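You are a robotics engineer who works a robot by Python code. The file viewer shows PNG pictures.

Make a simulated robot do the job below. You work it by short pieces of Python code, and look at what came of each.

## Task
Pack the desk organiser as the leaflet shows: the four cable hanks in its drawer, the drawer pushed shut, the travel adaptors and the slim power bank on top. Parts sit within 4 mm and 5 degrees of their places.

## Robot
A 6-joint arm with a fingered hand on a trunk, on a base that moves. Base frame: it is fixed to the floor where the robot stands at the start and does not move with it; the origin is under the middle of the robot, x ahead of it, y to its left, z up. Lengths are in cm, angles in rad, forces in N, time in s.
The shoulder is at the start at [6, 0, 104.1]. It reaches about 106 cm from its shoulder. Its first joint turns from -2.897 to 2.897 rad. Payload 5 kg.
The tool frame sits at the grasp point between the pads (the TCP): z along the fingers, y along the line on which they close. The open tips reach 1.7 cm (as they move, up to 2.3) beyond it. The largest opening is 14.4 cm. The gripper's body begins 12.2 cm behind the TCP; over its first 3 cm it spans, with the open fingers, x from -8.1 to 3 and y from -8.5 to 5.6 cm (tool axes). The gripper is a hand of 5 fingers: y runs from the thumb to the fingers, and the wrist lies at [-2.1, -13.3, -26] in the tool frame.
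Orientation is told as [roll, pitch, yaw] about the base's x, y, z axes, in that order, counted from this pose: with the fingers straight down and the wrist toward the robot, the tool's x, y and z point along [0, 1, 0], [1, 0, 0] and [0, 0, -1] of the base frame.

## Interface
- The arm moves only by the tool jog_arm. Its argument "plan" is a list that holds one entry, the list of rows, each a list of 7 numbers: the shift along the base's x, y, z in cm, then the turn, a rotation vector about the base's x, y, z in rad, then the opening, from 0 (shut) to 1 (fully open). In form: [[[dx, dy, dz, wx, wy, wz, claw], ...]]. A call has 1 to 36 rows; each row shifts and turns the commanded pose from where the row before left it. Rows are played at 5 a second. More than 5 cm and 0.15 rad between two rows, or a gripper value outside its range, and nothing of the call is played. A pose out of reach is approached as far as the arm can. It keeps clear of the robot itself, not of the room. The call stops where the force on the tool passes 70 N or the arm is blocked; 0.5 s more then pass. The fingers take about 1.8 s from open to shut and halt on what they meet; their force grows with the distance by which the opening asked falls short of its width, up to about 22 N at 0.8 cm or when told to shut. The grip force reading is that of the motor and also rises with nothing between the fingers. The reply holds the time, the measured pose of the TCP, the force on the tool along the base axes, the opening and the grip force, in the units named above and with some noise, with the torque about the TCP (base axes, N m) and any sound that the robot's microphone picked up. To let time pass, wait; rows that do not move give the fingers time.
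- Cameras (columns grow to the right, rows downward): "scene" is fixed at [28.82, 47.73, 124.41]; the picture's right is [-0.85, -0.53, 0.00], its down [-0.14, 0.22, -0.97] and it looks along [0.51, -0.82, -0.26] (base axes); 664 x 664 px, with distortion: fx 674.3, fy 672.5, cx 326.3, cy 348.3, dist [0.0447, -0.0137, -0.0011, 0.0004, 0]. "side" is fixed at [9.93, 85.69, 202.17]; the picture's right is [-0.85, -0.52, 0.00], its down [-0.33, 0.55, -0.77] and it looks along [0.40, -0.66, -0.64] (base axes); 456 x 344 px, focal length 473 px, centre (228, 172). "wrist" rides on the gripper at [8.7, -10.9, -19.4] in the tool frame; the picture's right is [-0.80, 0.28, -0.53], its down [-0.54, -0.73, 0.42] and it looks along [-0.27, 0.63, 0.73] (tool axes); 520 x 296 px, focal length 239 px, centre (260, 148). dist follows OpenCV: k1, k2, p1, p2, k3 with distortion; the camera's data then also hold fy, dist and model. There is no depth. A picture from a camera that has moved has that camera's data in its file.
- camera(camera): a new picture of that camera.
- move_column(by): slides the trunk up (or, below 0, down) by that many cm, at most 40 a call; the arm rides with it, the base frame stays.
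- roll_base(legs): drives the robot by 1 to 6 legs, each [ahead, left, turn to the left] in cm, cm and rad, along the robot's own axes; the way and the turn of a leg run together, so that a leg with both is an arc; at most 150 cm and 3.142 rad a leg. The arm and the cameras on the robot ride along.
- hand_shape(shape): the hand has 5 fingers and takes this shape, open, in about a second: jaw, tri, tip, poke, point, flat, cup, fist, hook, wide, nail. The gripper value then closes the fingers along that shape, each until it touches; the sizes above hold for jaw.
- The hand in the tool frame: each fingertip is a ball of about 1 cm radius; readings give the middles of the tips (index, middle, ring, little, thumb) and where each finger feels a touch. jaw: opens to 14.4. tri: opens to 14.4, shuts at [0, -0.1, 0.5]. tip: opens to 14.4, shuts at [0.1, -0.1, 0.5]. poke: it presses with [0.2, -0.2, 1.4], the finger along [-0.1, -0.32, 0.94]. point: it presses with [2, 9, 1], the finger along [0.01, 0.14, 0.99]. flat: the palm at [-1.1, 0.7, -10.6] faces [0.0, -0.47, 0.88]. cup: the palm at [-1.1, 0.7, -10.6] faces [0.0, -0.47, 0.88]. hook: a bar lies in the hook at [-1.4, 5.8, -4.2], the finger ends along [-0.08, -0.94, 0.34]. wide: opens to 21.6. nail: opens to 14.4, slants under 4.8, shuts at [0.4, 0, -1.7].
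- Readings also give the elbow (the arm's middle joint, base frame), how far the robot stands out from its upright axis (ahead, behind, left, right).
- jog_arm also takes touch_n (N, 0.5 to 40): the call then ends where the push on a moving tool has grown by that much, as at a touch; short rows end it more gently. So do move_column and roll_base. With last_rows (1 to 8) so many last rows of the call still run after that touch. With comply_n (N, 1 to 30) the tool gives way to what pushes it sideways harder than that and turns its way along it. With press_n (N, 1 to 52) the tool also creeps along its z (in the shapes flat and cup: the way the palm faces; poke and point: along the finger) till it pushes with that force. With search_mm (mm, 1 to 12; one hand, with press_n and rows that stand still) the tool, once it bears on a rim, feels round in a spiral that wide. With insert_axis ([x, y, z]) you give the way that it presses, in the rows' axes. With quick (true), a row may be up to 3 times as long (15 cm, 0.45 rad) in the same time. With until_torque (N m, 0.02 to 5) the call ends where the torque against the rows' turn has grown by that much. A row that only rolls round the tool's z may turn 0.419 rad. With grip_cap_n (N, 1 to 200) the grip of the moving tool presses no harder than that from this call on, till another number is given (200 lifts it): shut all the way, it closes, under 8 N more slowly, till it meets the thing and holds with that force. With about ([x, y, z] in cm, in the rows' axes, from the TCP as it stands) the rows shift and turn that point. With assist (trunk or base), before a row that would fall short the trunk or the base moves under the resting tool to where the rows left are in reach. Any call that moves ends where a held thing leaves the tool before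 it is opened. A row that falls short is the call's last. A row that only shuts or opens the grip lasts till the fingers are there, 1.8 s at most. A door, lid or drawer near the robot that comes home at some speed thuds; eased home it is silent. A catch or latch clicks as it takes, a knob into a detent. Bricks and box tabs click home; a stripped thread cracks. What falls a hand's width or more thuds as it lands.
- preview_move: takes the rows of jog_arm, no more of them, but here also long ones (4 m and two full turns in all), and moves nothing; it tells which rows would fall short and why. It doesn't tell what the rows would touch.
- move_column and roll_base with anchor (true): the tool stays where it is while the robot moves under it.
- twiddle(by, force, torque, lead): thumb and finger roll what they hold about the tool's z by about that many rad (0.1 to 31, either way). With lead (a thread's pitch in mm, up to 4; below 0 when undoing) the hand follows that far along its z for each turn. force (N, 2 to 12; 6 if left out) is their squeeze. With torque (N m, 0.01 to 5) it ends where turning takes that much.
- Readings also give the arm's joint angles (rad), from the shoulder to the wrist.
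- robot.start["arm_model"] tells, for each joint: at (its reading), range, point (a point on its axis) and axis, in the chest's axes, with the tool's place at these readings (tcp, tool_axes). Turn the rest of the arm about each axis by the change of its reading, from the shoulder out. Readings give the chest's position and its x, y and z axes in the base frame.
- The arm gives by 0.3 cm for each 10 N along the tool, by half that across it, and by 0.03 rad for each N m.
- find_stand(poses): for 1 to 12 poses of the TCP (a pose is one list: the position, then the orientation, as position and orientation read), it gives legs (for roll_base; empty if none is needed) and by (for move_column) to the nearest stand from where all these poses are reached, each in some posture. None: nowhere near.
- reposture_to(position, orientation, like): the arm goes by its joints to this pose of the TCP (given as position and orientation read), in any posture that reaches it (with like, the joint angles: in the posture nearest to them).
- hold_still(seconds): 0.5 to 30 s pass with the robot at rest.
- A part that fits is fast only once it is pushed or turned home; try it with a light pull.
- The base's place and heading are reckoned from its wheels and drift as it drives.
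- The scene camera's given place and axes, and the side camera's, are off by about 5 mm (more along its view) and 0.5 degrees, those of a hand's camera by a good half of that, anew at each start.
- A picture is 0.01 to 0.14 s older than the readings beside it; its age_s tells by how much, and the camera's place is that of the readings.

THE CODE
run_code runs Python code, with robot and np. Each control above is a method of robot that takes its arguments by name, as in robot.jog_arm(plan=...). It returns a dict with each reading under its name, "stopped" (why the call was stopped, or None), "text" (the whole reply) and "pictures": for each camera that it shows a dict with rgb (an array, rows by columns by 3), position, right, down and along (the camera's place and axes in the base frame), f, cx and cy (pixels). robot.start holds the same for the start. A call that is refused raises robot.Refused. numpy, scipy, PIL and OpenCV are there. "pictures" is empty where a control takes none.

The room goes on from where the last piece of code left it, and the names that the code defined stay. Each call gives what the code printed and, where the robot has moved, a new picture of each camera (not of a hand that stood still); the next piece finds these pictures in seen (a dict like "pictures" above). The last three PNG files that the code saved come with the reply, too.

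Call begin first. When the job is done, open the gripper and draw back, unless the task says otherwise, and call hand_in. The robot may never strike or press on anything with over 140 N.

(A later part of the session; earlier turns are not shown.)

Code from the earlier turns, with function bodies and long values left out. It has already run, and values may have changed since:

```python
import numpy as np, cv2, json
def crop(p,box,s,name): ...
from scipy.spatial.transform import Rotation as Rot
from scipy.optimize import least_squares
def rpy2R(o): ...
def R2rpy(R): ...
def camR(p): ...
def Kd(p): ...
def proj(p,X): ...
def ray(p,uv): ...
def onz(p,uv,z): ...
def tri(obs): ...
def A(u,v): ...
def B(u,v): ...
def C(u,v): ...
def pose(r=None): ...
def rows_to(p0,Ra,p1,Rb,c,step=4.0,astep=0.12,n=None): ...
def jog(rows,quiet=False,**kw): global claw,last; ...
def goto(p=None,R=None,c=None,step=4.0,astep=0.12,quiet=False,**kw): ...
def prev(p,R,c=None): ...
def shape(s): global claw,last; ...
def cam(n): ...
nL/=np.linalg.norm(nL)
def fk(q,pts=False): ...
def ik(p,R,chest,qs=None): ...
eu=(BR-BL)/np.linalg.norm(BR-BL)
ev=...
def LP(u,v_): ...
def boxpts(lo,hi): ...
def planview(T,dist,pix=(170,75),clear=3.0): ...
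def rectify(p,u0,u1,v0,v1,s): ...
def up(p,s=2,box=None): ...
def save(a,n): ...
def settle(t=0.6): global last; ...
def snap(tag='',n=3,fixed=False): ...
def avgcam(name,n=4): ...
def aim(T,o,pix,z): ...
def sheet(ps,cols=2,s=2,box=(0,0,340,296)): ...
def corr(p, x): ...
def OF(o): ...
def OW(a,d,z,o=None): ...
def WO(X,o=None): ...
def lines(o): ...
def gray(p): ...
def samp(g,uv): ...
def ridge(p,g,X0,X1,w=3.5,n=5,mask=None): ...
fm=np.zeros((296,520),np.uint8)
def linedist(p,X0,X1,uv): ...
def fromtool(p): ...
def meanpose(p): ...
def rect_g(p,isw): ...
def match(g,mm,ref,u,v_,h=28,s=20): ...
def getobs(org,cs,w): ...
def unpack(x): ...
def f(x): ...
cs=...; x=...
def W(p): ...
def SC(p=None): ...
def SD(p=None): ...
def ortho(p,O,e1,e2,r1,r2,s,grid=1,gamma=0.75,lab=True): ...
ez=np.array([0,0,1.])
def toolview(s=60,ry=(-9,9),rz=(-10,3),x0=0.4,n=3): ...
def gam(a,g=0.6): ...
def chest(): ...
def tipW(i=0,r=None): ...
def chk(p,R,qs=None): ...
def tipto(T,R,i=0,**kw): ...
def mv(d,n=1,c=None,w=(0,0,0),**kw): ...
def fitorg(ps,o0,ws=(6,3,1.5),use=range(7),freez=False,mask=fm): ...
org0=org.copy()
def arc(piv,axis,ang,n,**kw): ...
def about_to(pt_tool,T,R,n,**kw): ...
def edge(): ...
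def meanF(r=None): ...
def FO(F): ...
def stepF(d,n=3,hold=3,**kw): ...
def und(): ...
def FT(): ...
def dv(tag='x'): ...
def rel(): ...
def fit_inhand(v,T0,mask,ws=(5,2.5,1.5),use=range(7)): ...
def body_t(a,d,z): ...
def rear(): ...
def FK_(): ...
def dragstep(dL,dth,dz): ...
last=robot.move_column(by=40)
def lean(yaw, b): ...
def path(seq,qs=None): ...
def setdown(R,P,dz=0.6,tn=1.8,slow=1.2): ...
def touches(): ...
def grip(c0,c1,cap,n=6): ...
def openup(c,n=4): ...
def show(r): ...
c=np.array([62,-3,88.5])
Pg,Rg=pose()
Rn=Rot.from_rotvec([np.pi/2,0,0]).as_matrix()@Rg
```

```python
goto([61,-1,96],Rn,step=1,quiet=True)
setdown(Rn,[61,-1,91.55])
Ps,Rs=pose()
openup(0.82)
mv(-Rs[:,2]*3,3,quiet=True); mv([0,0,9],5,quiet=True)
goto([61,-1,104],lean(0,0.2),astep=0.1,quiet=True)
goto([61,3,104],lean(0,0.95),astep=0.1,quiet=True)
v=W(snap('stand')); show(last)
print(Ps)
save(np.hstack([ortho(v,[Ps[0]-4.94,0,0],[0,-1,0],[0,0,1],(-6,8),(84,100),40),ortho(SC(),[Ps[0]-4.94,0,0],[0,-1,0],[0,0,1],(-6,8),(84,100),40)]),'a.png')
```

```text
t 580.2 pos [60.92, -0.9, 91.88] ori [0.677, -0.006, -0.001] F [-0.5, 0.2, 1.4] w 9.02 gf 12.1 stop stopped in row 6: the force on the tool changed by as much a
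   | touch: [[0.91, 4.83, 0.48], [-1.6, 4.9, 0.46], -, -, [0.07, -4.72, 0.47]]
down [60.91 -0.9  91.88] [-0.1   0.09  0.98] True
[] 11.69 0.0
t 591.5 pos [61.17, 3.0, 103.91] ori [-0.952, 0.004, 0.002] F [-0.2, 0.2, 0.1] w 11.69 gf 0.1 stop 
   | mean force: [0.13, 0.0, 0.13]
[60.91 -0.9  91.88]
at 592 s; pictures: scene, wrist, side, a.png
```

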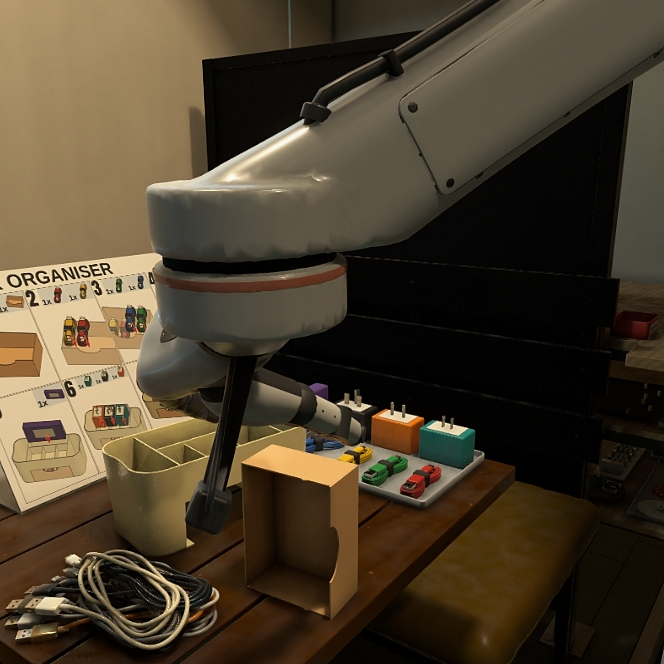

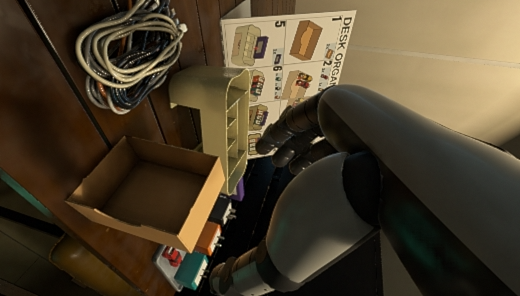

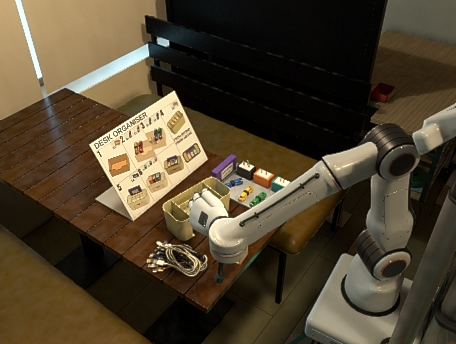

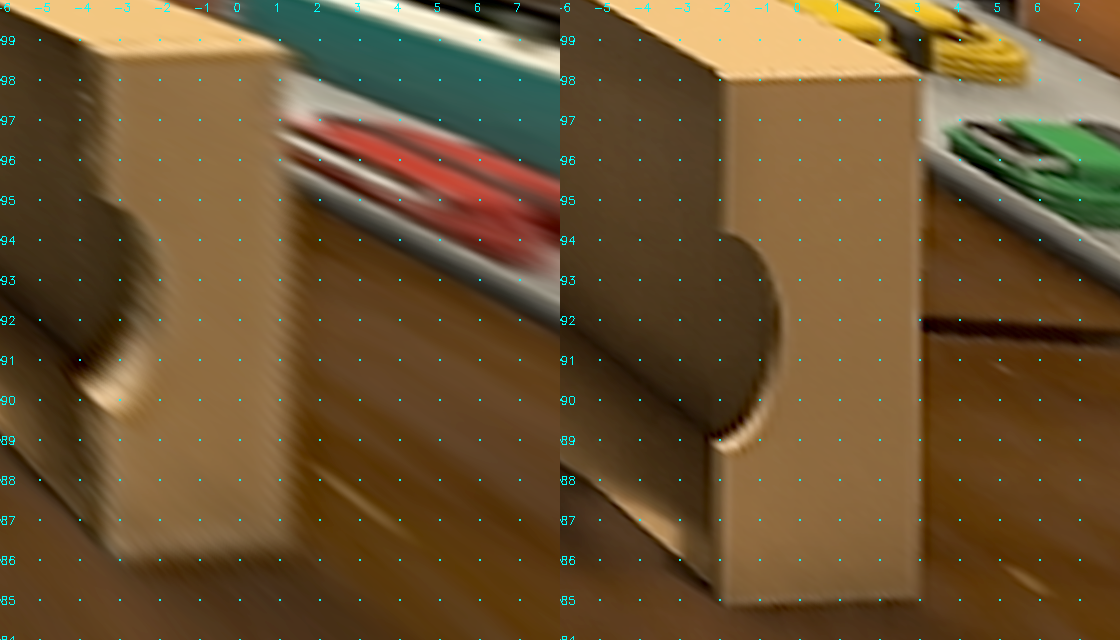

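```python
Rl=lean(0,0.97); G=np.array([60.85,1.05,94.5])
goto(G-Rl[:,2]*6+[0,0,2],Rl,step=2,quiet=True)
goto(G-Rl[:,2]*2+[0,0,0.5],Rl,step=1,quiet=True,touch_n=3)
goto(G,Rl,step=0.7,quiet=True,touch_n=3); settle(); show(last)
grip(0.76,0.55,12)
Pg,Rg=pose()
mv([0,0,3],4,quiet=True); settle(); show(last)
Rn=Rot.from_rotvec([np.pi/2,0,0]).as_matrix()@Rg
off=Rg.T@(np.array([Pg[0]-0.05,-2.65,91.55])-Pg)  # drawer's bottom centre in tool frame
Rf=Rot.from_rotvec([0,0,-0.296]).as_matrix()@Rn
print(Rn@off)
chk(OW(0,-14.5,85,org0)-Rf@off,Rf)
goto([62,-2,99],Rg,step=2,quiet=True)
goto([62.5,-4,98],Rn,astep=0.07,quiet=True); settle(); show(last)
```

```text
t 596.9 pos [60.86, 1.0, 94.55] ori [-0.972, 0.001, -0.001] F [0.3, -0.3, 0.7] w 11.69 gf 0.0 stop 
   | mean force: [0.21, -0.14, -0.35]
['touch: [[0.76, 4.75, 0.69], [-1.61, 4.84, 0.61], [-3.85, 4.79, 0.04], -, [-0.01, -4.95, 0.42]]'] 9.22 11.8
t 602.1 pos [60.92, 1.07, 97.4] ori [-0.962, -0.003, -0.001] F [-0.6, -0.2, -1.6] w 9.22 gf 12.0 stop 
   | mean force: [-0.14, -0.3, -0.57]
   | touch: [[0.8, 4.73, 0.52], [-1.6, 4.87, 0.53], [-3.89, 4.78, 0.14], -, [0.1, -4.91, 0.38]]
[-0.05  3.03 -3.64]
[64.   -6.29 88.64] [ 0.61  0.   -0.3 ] [ 0.35 -0.03  2.54  1.58  0.6  -1.56] err 0.00
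t 608.7 pos [62.47, -4.06, 97.96] ori [0.599, 0.002, -0.001] F [-0.4, -0.3, -1.5] w 9.07 gf 11.8 stop 
   | mean force: [0.09, -0.11, -0.71]
   | touch: [[0.82, 4.8, 0.57], [-1.64, 4.82, 0.6], [-3.78, 4.88, 0.05], -, [0.11, -4.85, 0.37]]
at 609 s; pictures: scene, wrist, side
```

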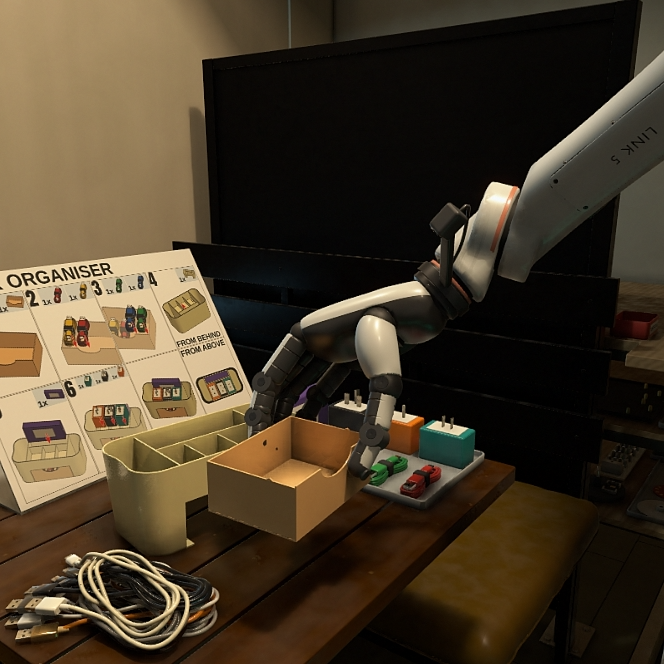

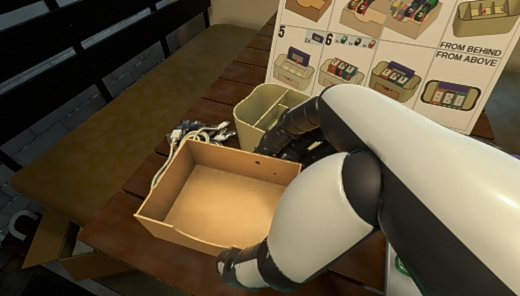

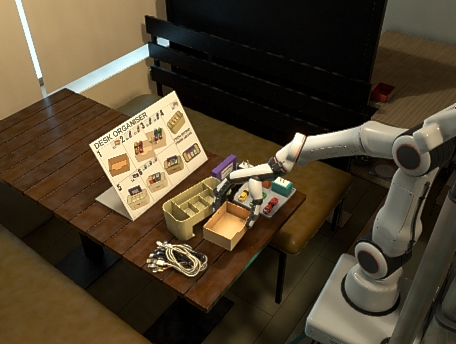

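```python
Rf=Rot.from_rotvec([0,0,-0.22]).as_matrix()@Rn
P=OW(0,-15.2,85,org0)-Rf@off; chk(P,Rf)
goto(P+[0,0,7],Rf,step=2,astep=0.06,quiet=True)
setdown(Rf,P)
Ps,Rs=pose(); print(Ps+Rs@off)
openup(0.8)
mv([0,0,11],7,quiet=True)
goto([66,-12,101],lean(-0.2,0),quiet=True)
shape('fist')
dvs=[]
for p,o_ in [([64,-14,98],[0,0.1,-0.26]),([68,-16,98],[0,0.25,0.2])]:
    goto(p,o_,quiet=True); dvs.append(W(snap('dr')))
save(np.vstack([up(v,2.5) for v in dvs]),'a.png')
```

```text
[63.55 -6.15 88.64] [ 0.61  0.   -0.22] [ 0.38 -0.01  2.52  1.46  0.67 -1.55] err 0.00
t 617.0 pos [63.56, -6.21, 88.86] ori [0.606, 0.006, -0.216] F [-0.1, 0.0, 1.5] w 9.24 gf 12.3 stop stopped in row 8: the force on the tool changed by as much a
   | touch: [[0.83, 4.81, 0.6], [-1.63, 4.86, 0.57], [-3.82, 4.81, 0.15], -, [0.05, -4.84, 0.43]]
down [63.56 -6.21 88.86] [0.19 0.38 1.39] True
[64.136 -3.237 85.218]
[] 11.58 0.0
t 625.2 pos [65.9, -11.87, 101.16] ori [0.002, 0.002, -0.202] F [-0.9, -0.8, 0.0] w 0.0 gf 0.0 stop 
[[0.8, -0.88, -7.69], [-1.39, -1.21, -7.46], [-3.47, -1.38, -8.59], [-5.28, -1.55, -8.92], [2.96, 2.81, -2.71]]
at 628 s; pictures: scene, wrist, side, a.png
```

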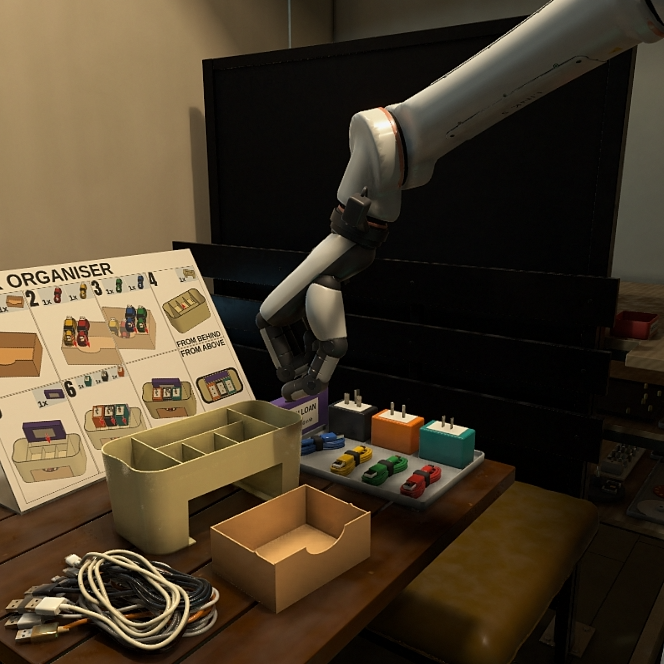

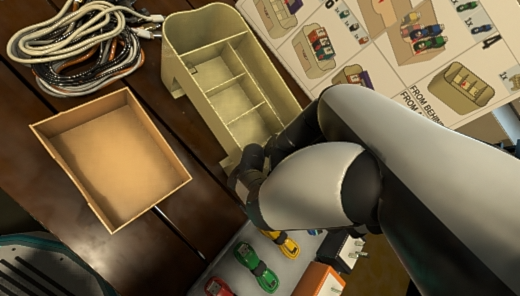

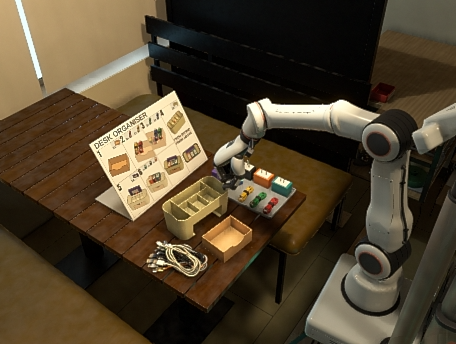

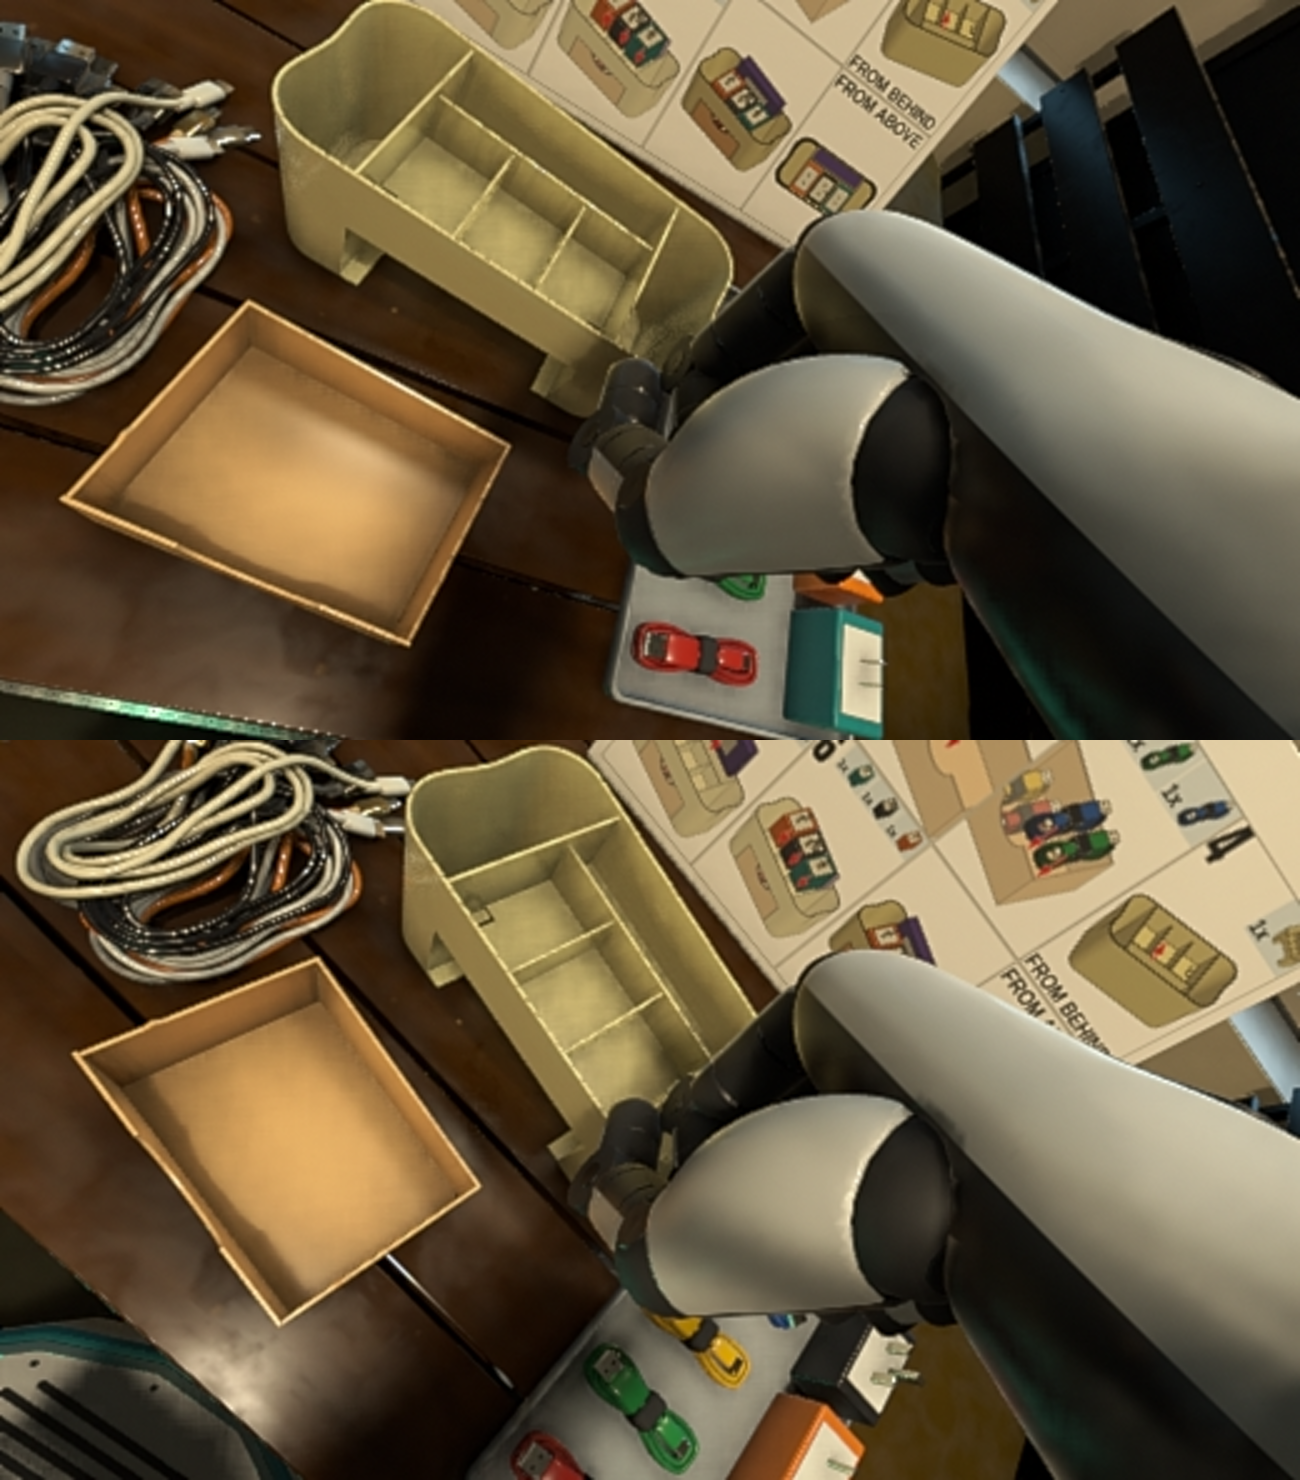

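```python
DD=np.array([6.48,4.85,90.08])
def dlines(D=None):
    A_,D_,z=DD if D is None else D
    return [((-A_,-D_+.4,z),(-A_,-D_+1.6,z)),((-A_,-D_+3.2,z),(-A_,D_-.4,z)),((A_,-D_+.4,z),(A_,-D_+1.6,z)),((A_,-D_+3.2,z),(A_,D_-.4,z)),((-A_+.4,D_,z),(A_-.4,D_,z)),((-A_+.4,-D_,z),(-3,-D_,z)),((3,-D_,z),(A_-.4,-D_,z))]
def fitdr(ps,o0,ws=(6,3,1.5),free=False,mask=fm,use=range(7),quiet=False):
    x=np.r_[o0[:3],DD]
    for w in ws:
        ob=[]
        for p in ps:
            g=gray(p)
            for li,(a,b) in enumerate(dlines(x[3:])):
                if li not in use: continue
                u=ridge(p,g,OW(*a,x),OW(*b,x),w,n=max(1,int(np.linalg.norm(np.subtract(a,b))/1.5)),mask=mask if p['rgb'].shape[0]==296 else None)
                if len(u)>=1: ob.append((p,li,np.array(u)))
        def f(y):
            y=y if free else np.r_[y,DD]; Ls=dlines(y[3:])
            return np.concatenate([linedist(p,OW(*Ls[li][0],y),OW(*Ls[li][1],y),u) for p,li,u in ob])
        r=least_squares(f,x if free else x[:3],loss='cauchy',f_scale=0.5); x=r.x if free else np.r_[r.x,DD]
    if not quiet: print('drawer',x,'n',len(r.fun),'med',np.median(abs(r.fun)).round(2))
    return x
dr=fitdr(dvs,np.array([64.1,-3.2,-0.22]),free=True)
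for v in dvs: fitdr([v],dr,free=True)
org=fitorg(dvs,org0); O_,ea,ed=OF(org); YO=org[2]
def dortho(v,z,o=None,s=50,**kw):
    o=dr if o is None else o; O,a_,d_=OF(o); return ortho(v,O+[0,0,z],a_,d_,(-7.5,7.5),(-6,6),s,**kw)
save(np.hstack([dortho(v,90.08) for v in dvs]),'a.png')
# leaflet panels 2 and 3 again, rectified with the fitted plane
lf=x[28:39]
```

```text
drawer [64.147 -3.413 -0.221  6.365  4.681 90.586] n 34 med 0.05
drawer [  517.157     8.882    -0.223   476.587   350.468 -1972.268] n 882 med 0.06
drawer [72.308 10.115 -0.221 22.467 16.538 17.588] n 8 med 0.01
org [79.191 -8.075 -0.227 94.875] n 60 med 0.32
at 628 s; pictures: a.png
```

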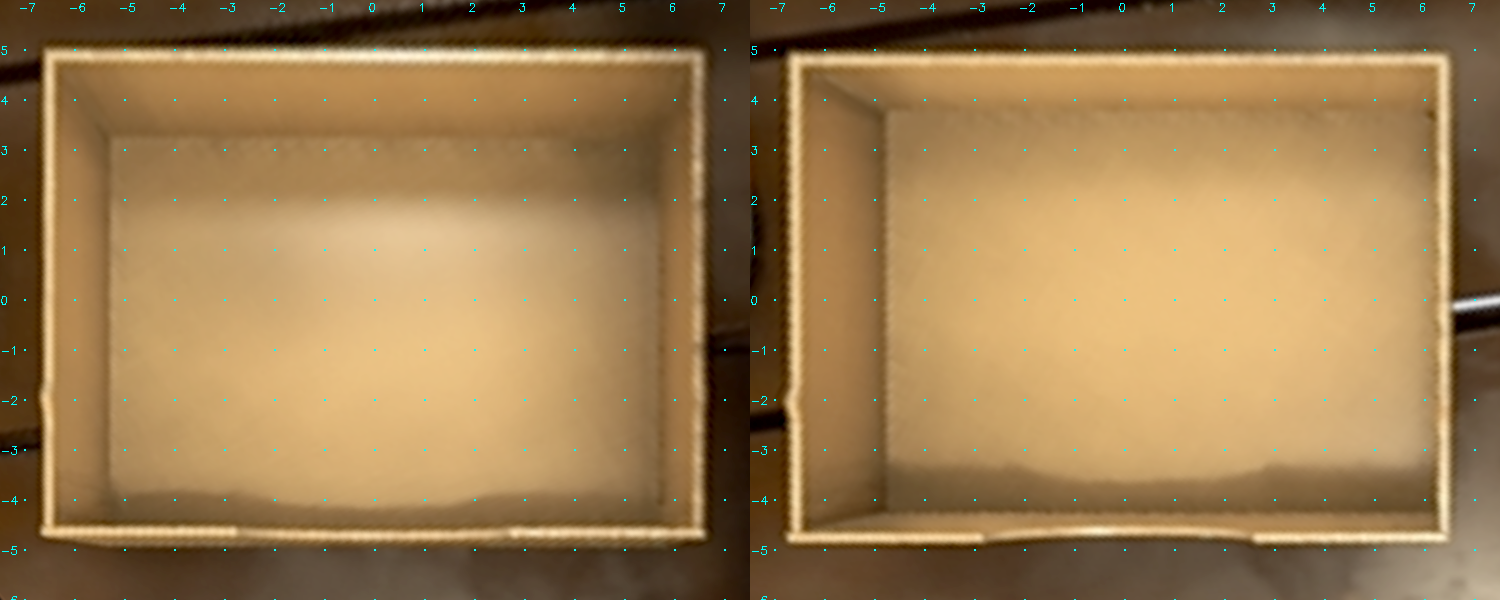

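```python
DD=np.array([6.49,4.77,90.08]); dr=fitdr(dvs,dr)[:3]
tv=[]
for p,o_ in [([66,-36,97],[0,0.3,0]),([70,-38,97],[0,0.3,0]),([78,-40,97],[0,0.3,0]),([60,-27,96],[0,0.1,-0.7])]:
    goto(p,o_,quiet=True); tv.append(W(snap('tray',4)))
def top(v,z,xr=(54,88),yr=(-40,-20),s=36,**kw): return ortho(v,[0,0,z],[0,-1,0],[1,0,0],(-yr[1],-yr[0]),xr,s,**kw)
save(np.hstack([top(tv[0],86.7),top(tv[2],86.7)]),'a.png')
save(np.hstack([top(tv[1],86.7),top(tv[3],86.7)]),'b.png')
sc3=SC(avgcam('scene',10)); save(gam(up(sc3,8,(290,420,450,510)),0.8),'c.png')
```

```text
drawer [64.216 -3.367 -0.221  6.49   4.77  90.08 ] n 40 med 0.36
at 637 s; pictures: scene, wrist, side, a.png, b.png, c.png
```

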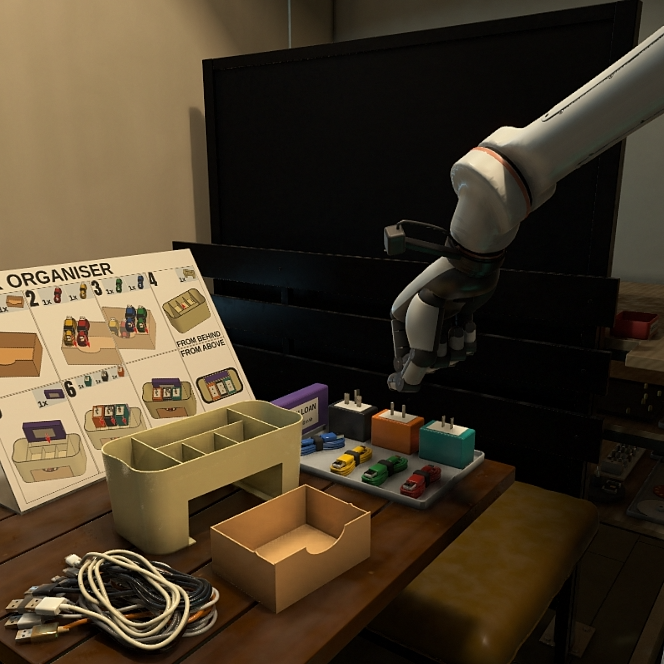

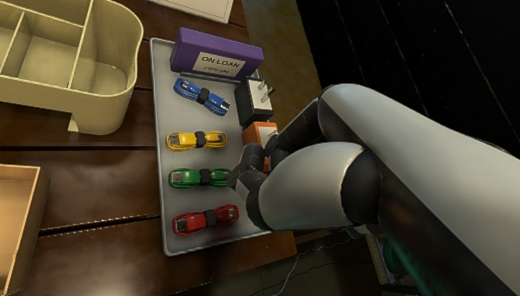

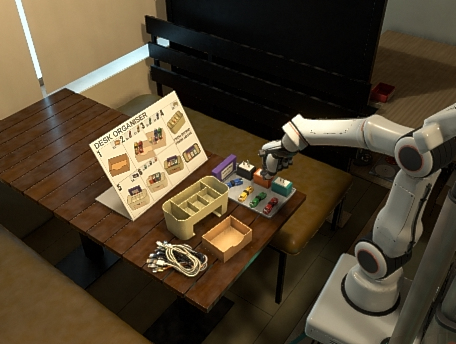

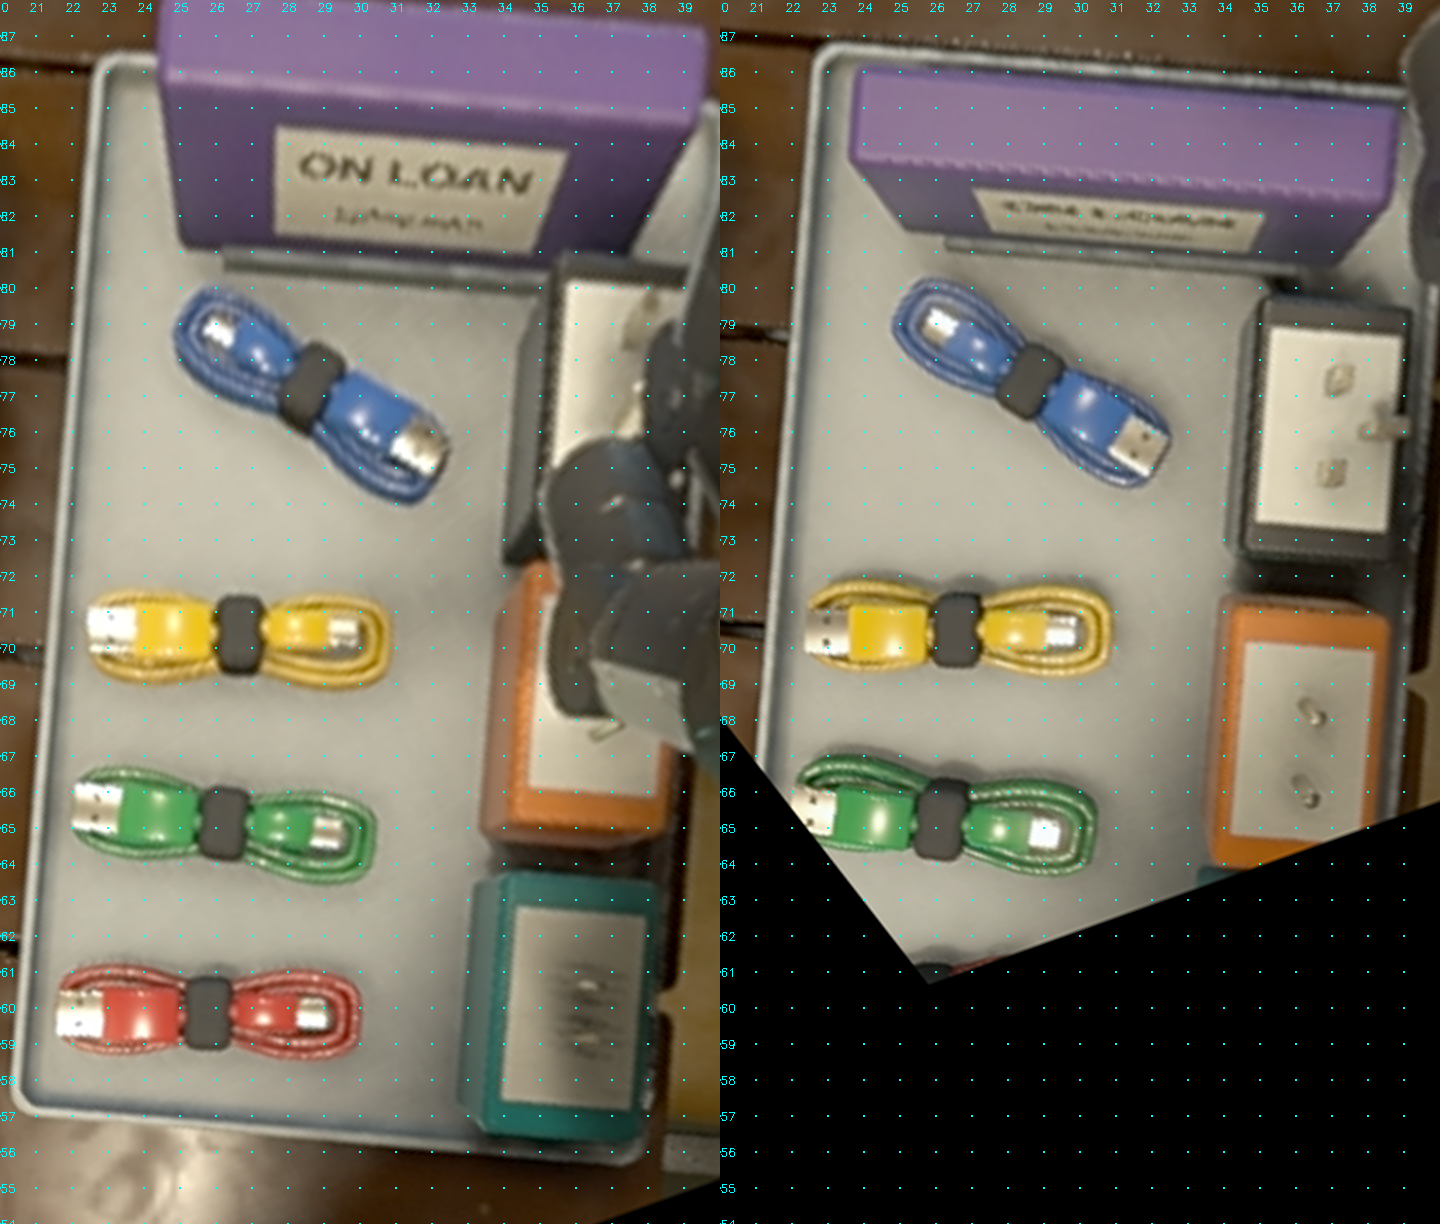

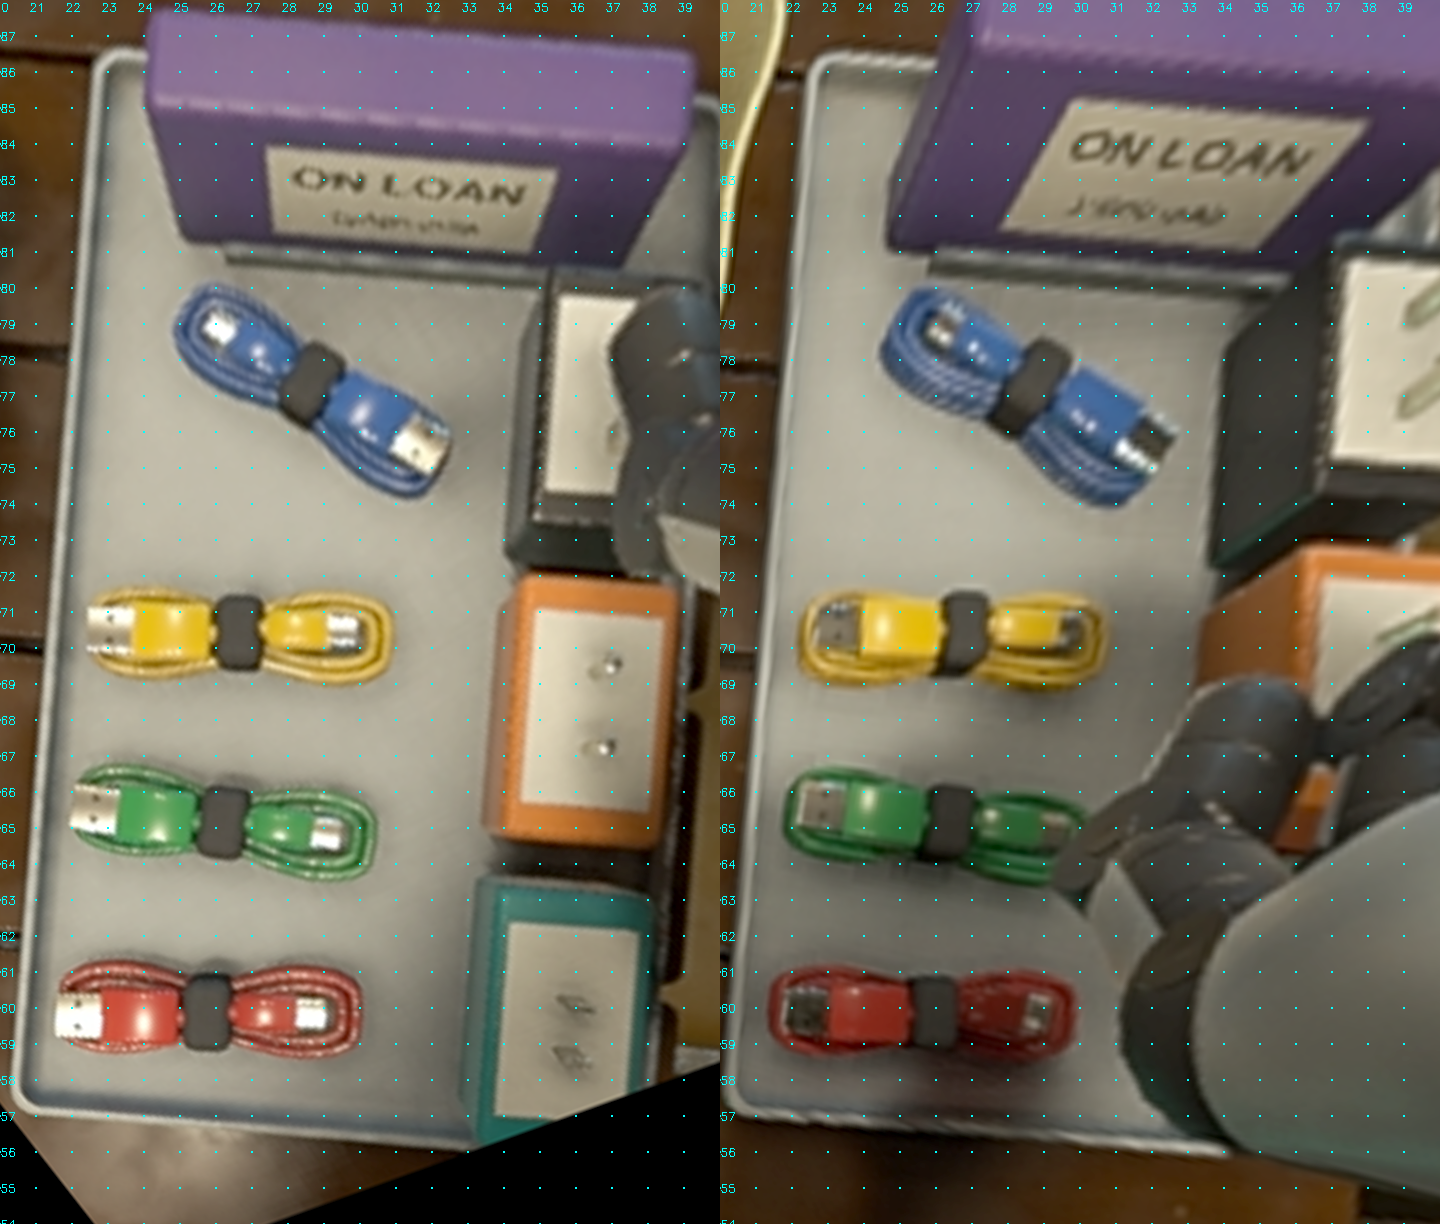

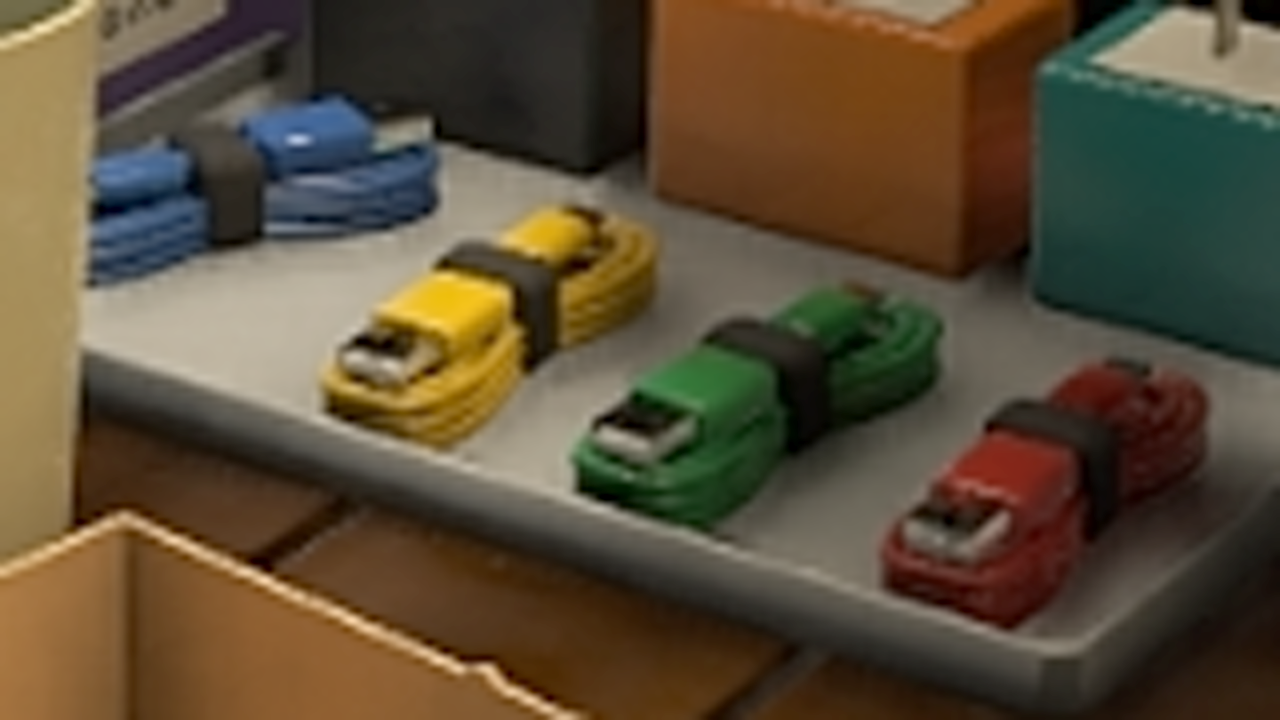

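```python
lf=x[28:39]; c0=LP(21,15)
nP=nL-lf[9]*eu-lf[10]*ev; nP/=np.linalg.norm(nP); OP=c0+lf[8]*nL
e1=np.cross(ez,nP); e1/=np.linalg.norm(e1); e1*=np.sign(e1@eu); e2=np.cross(nP,e1); e2*=np.sign(e2[2])
def stack(r1,r2,s,cams):
    acc=0;ws=0;ref=None;out=[]
    for p in cams:
        cpt=OP+e1*np.mean(r1)+e2*np.mean(r2); uv=proj(p,[cpt,cpt+e1,cpt+e2]); sv=np.linalg.svd(uv[1:]-uv[0])[1]
        cor=proj(p,[OP+e1*a+e2*b for a in r1 for b in r2]); 
        ok=(cor>0).all() and (cor[:,0]<p['rgb'].shape[1]).all() and (cor[:,1]<p['rgb'].shape[0]).all()
        out.append((sv[1],ok,p))
    return sorted(out,key=lambda t:-t[0])
for r1 in ((-10,0),(0,10)):
    print([(round(a,1),b) for a,b,c in stack(r1,(0,9),60,cs)[:8]])
o2=stack((-10,0),(0,9),60,cs); o3=stack((0,10),(0,9),60,cs)
A2=[ortho(p,OP,e1,e2,(-10.5,0.5),(-1,10),70,grid=0,gamma=0.8) for a,b,p in o2[:4]]
A3=[ortho(p,OP,e1,e2,(-0.5,10.5),(-1,10),70,grid=0,gamma=0.8) for a,b,p in o3[:4]]
save(np.vstack([np.hstack(A2[:2]),np.hstack(A2[2:])]),'a.png'); save(np.vstack([np.hstack(A3[:2]),np.hstack(A3[2:])]),'b.png')
```

```text
[(np.float64(43.4), np.False_), (np.float64(23.6), np.False_), (np.float64(17.8), np.False_), (np.float64(15.8), np.False_), (np.float64(14.0), np.False_), (np.float64(12.8), np.False_), (np.float64(12.0), np.False_), (np.float64(10.1), np.False_)]
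[(np.float64(17.9), np.False_), (np.float64(13.2), np.False_), (np.float64(10.8), np.False_), (np.float64(9.3), np.True_), (np.float64(9.1), np.True_), (np.float64(8.1), np.False_), (np.float64(8.1), np.False_), (np.float64(7.8), np.False_)]
at 637 s; pictures: a.png, b.png
```

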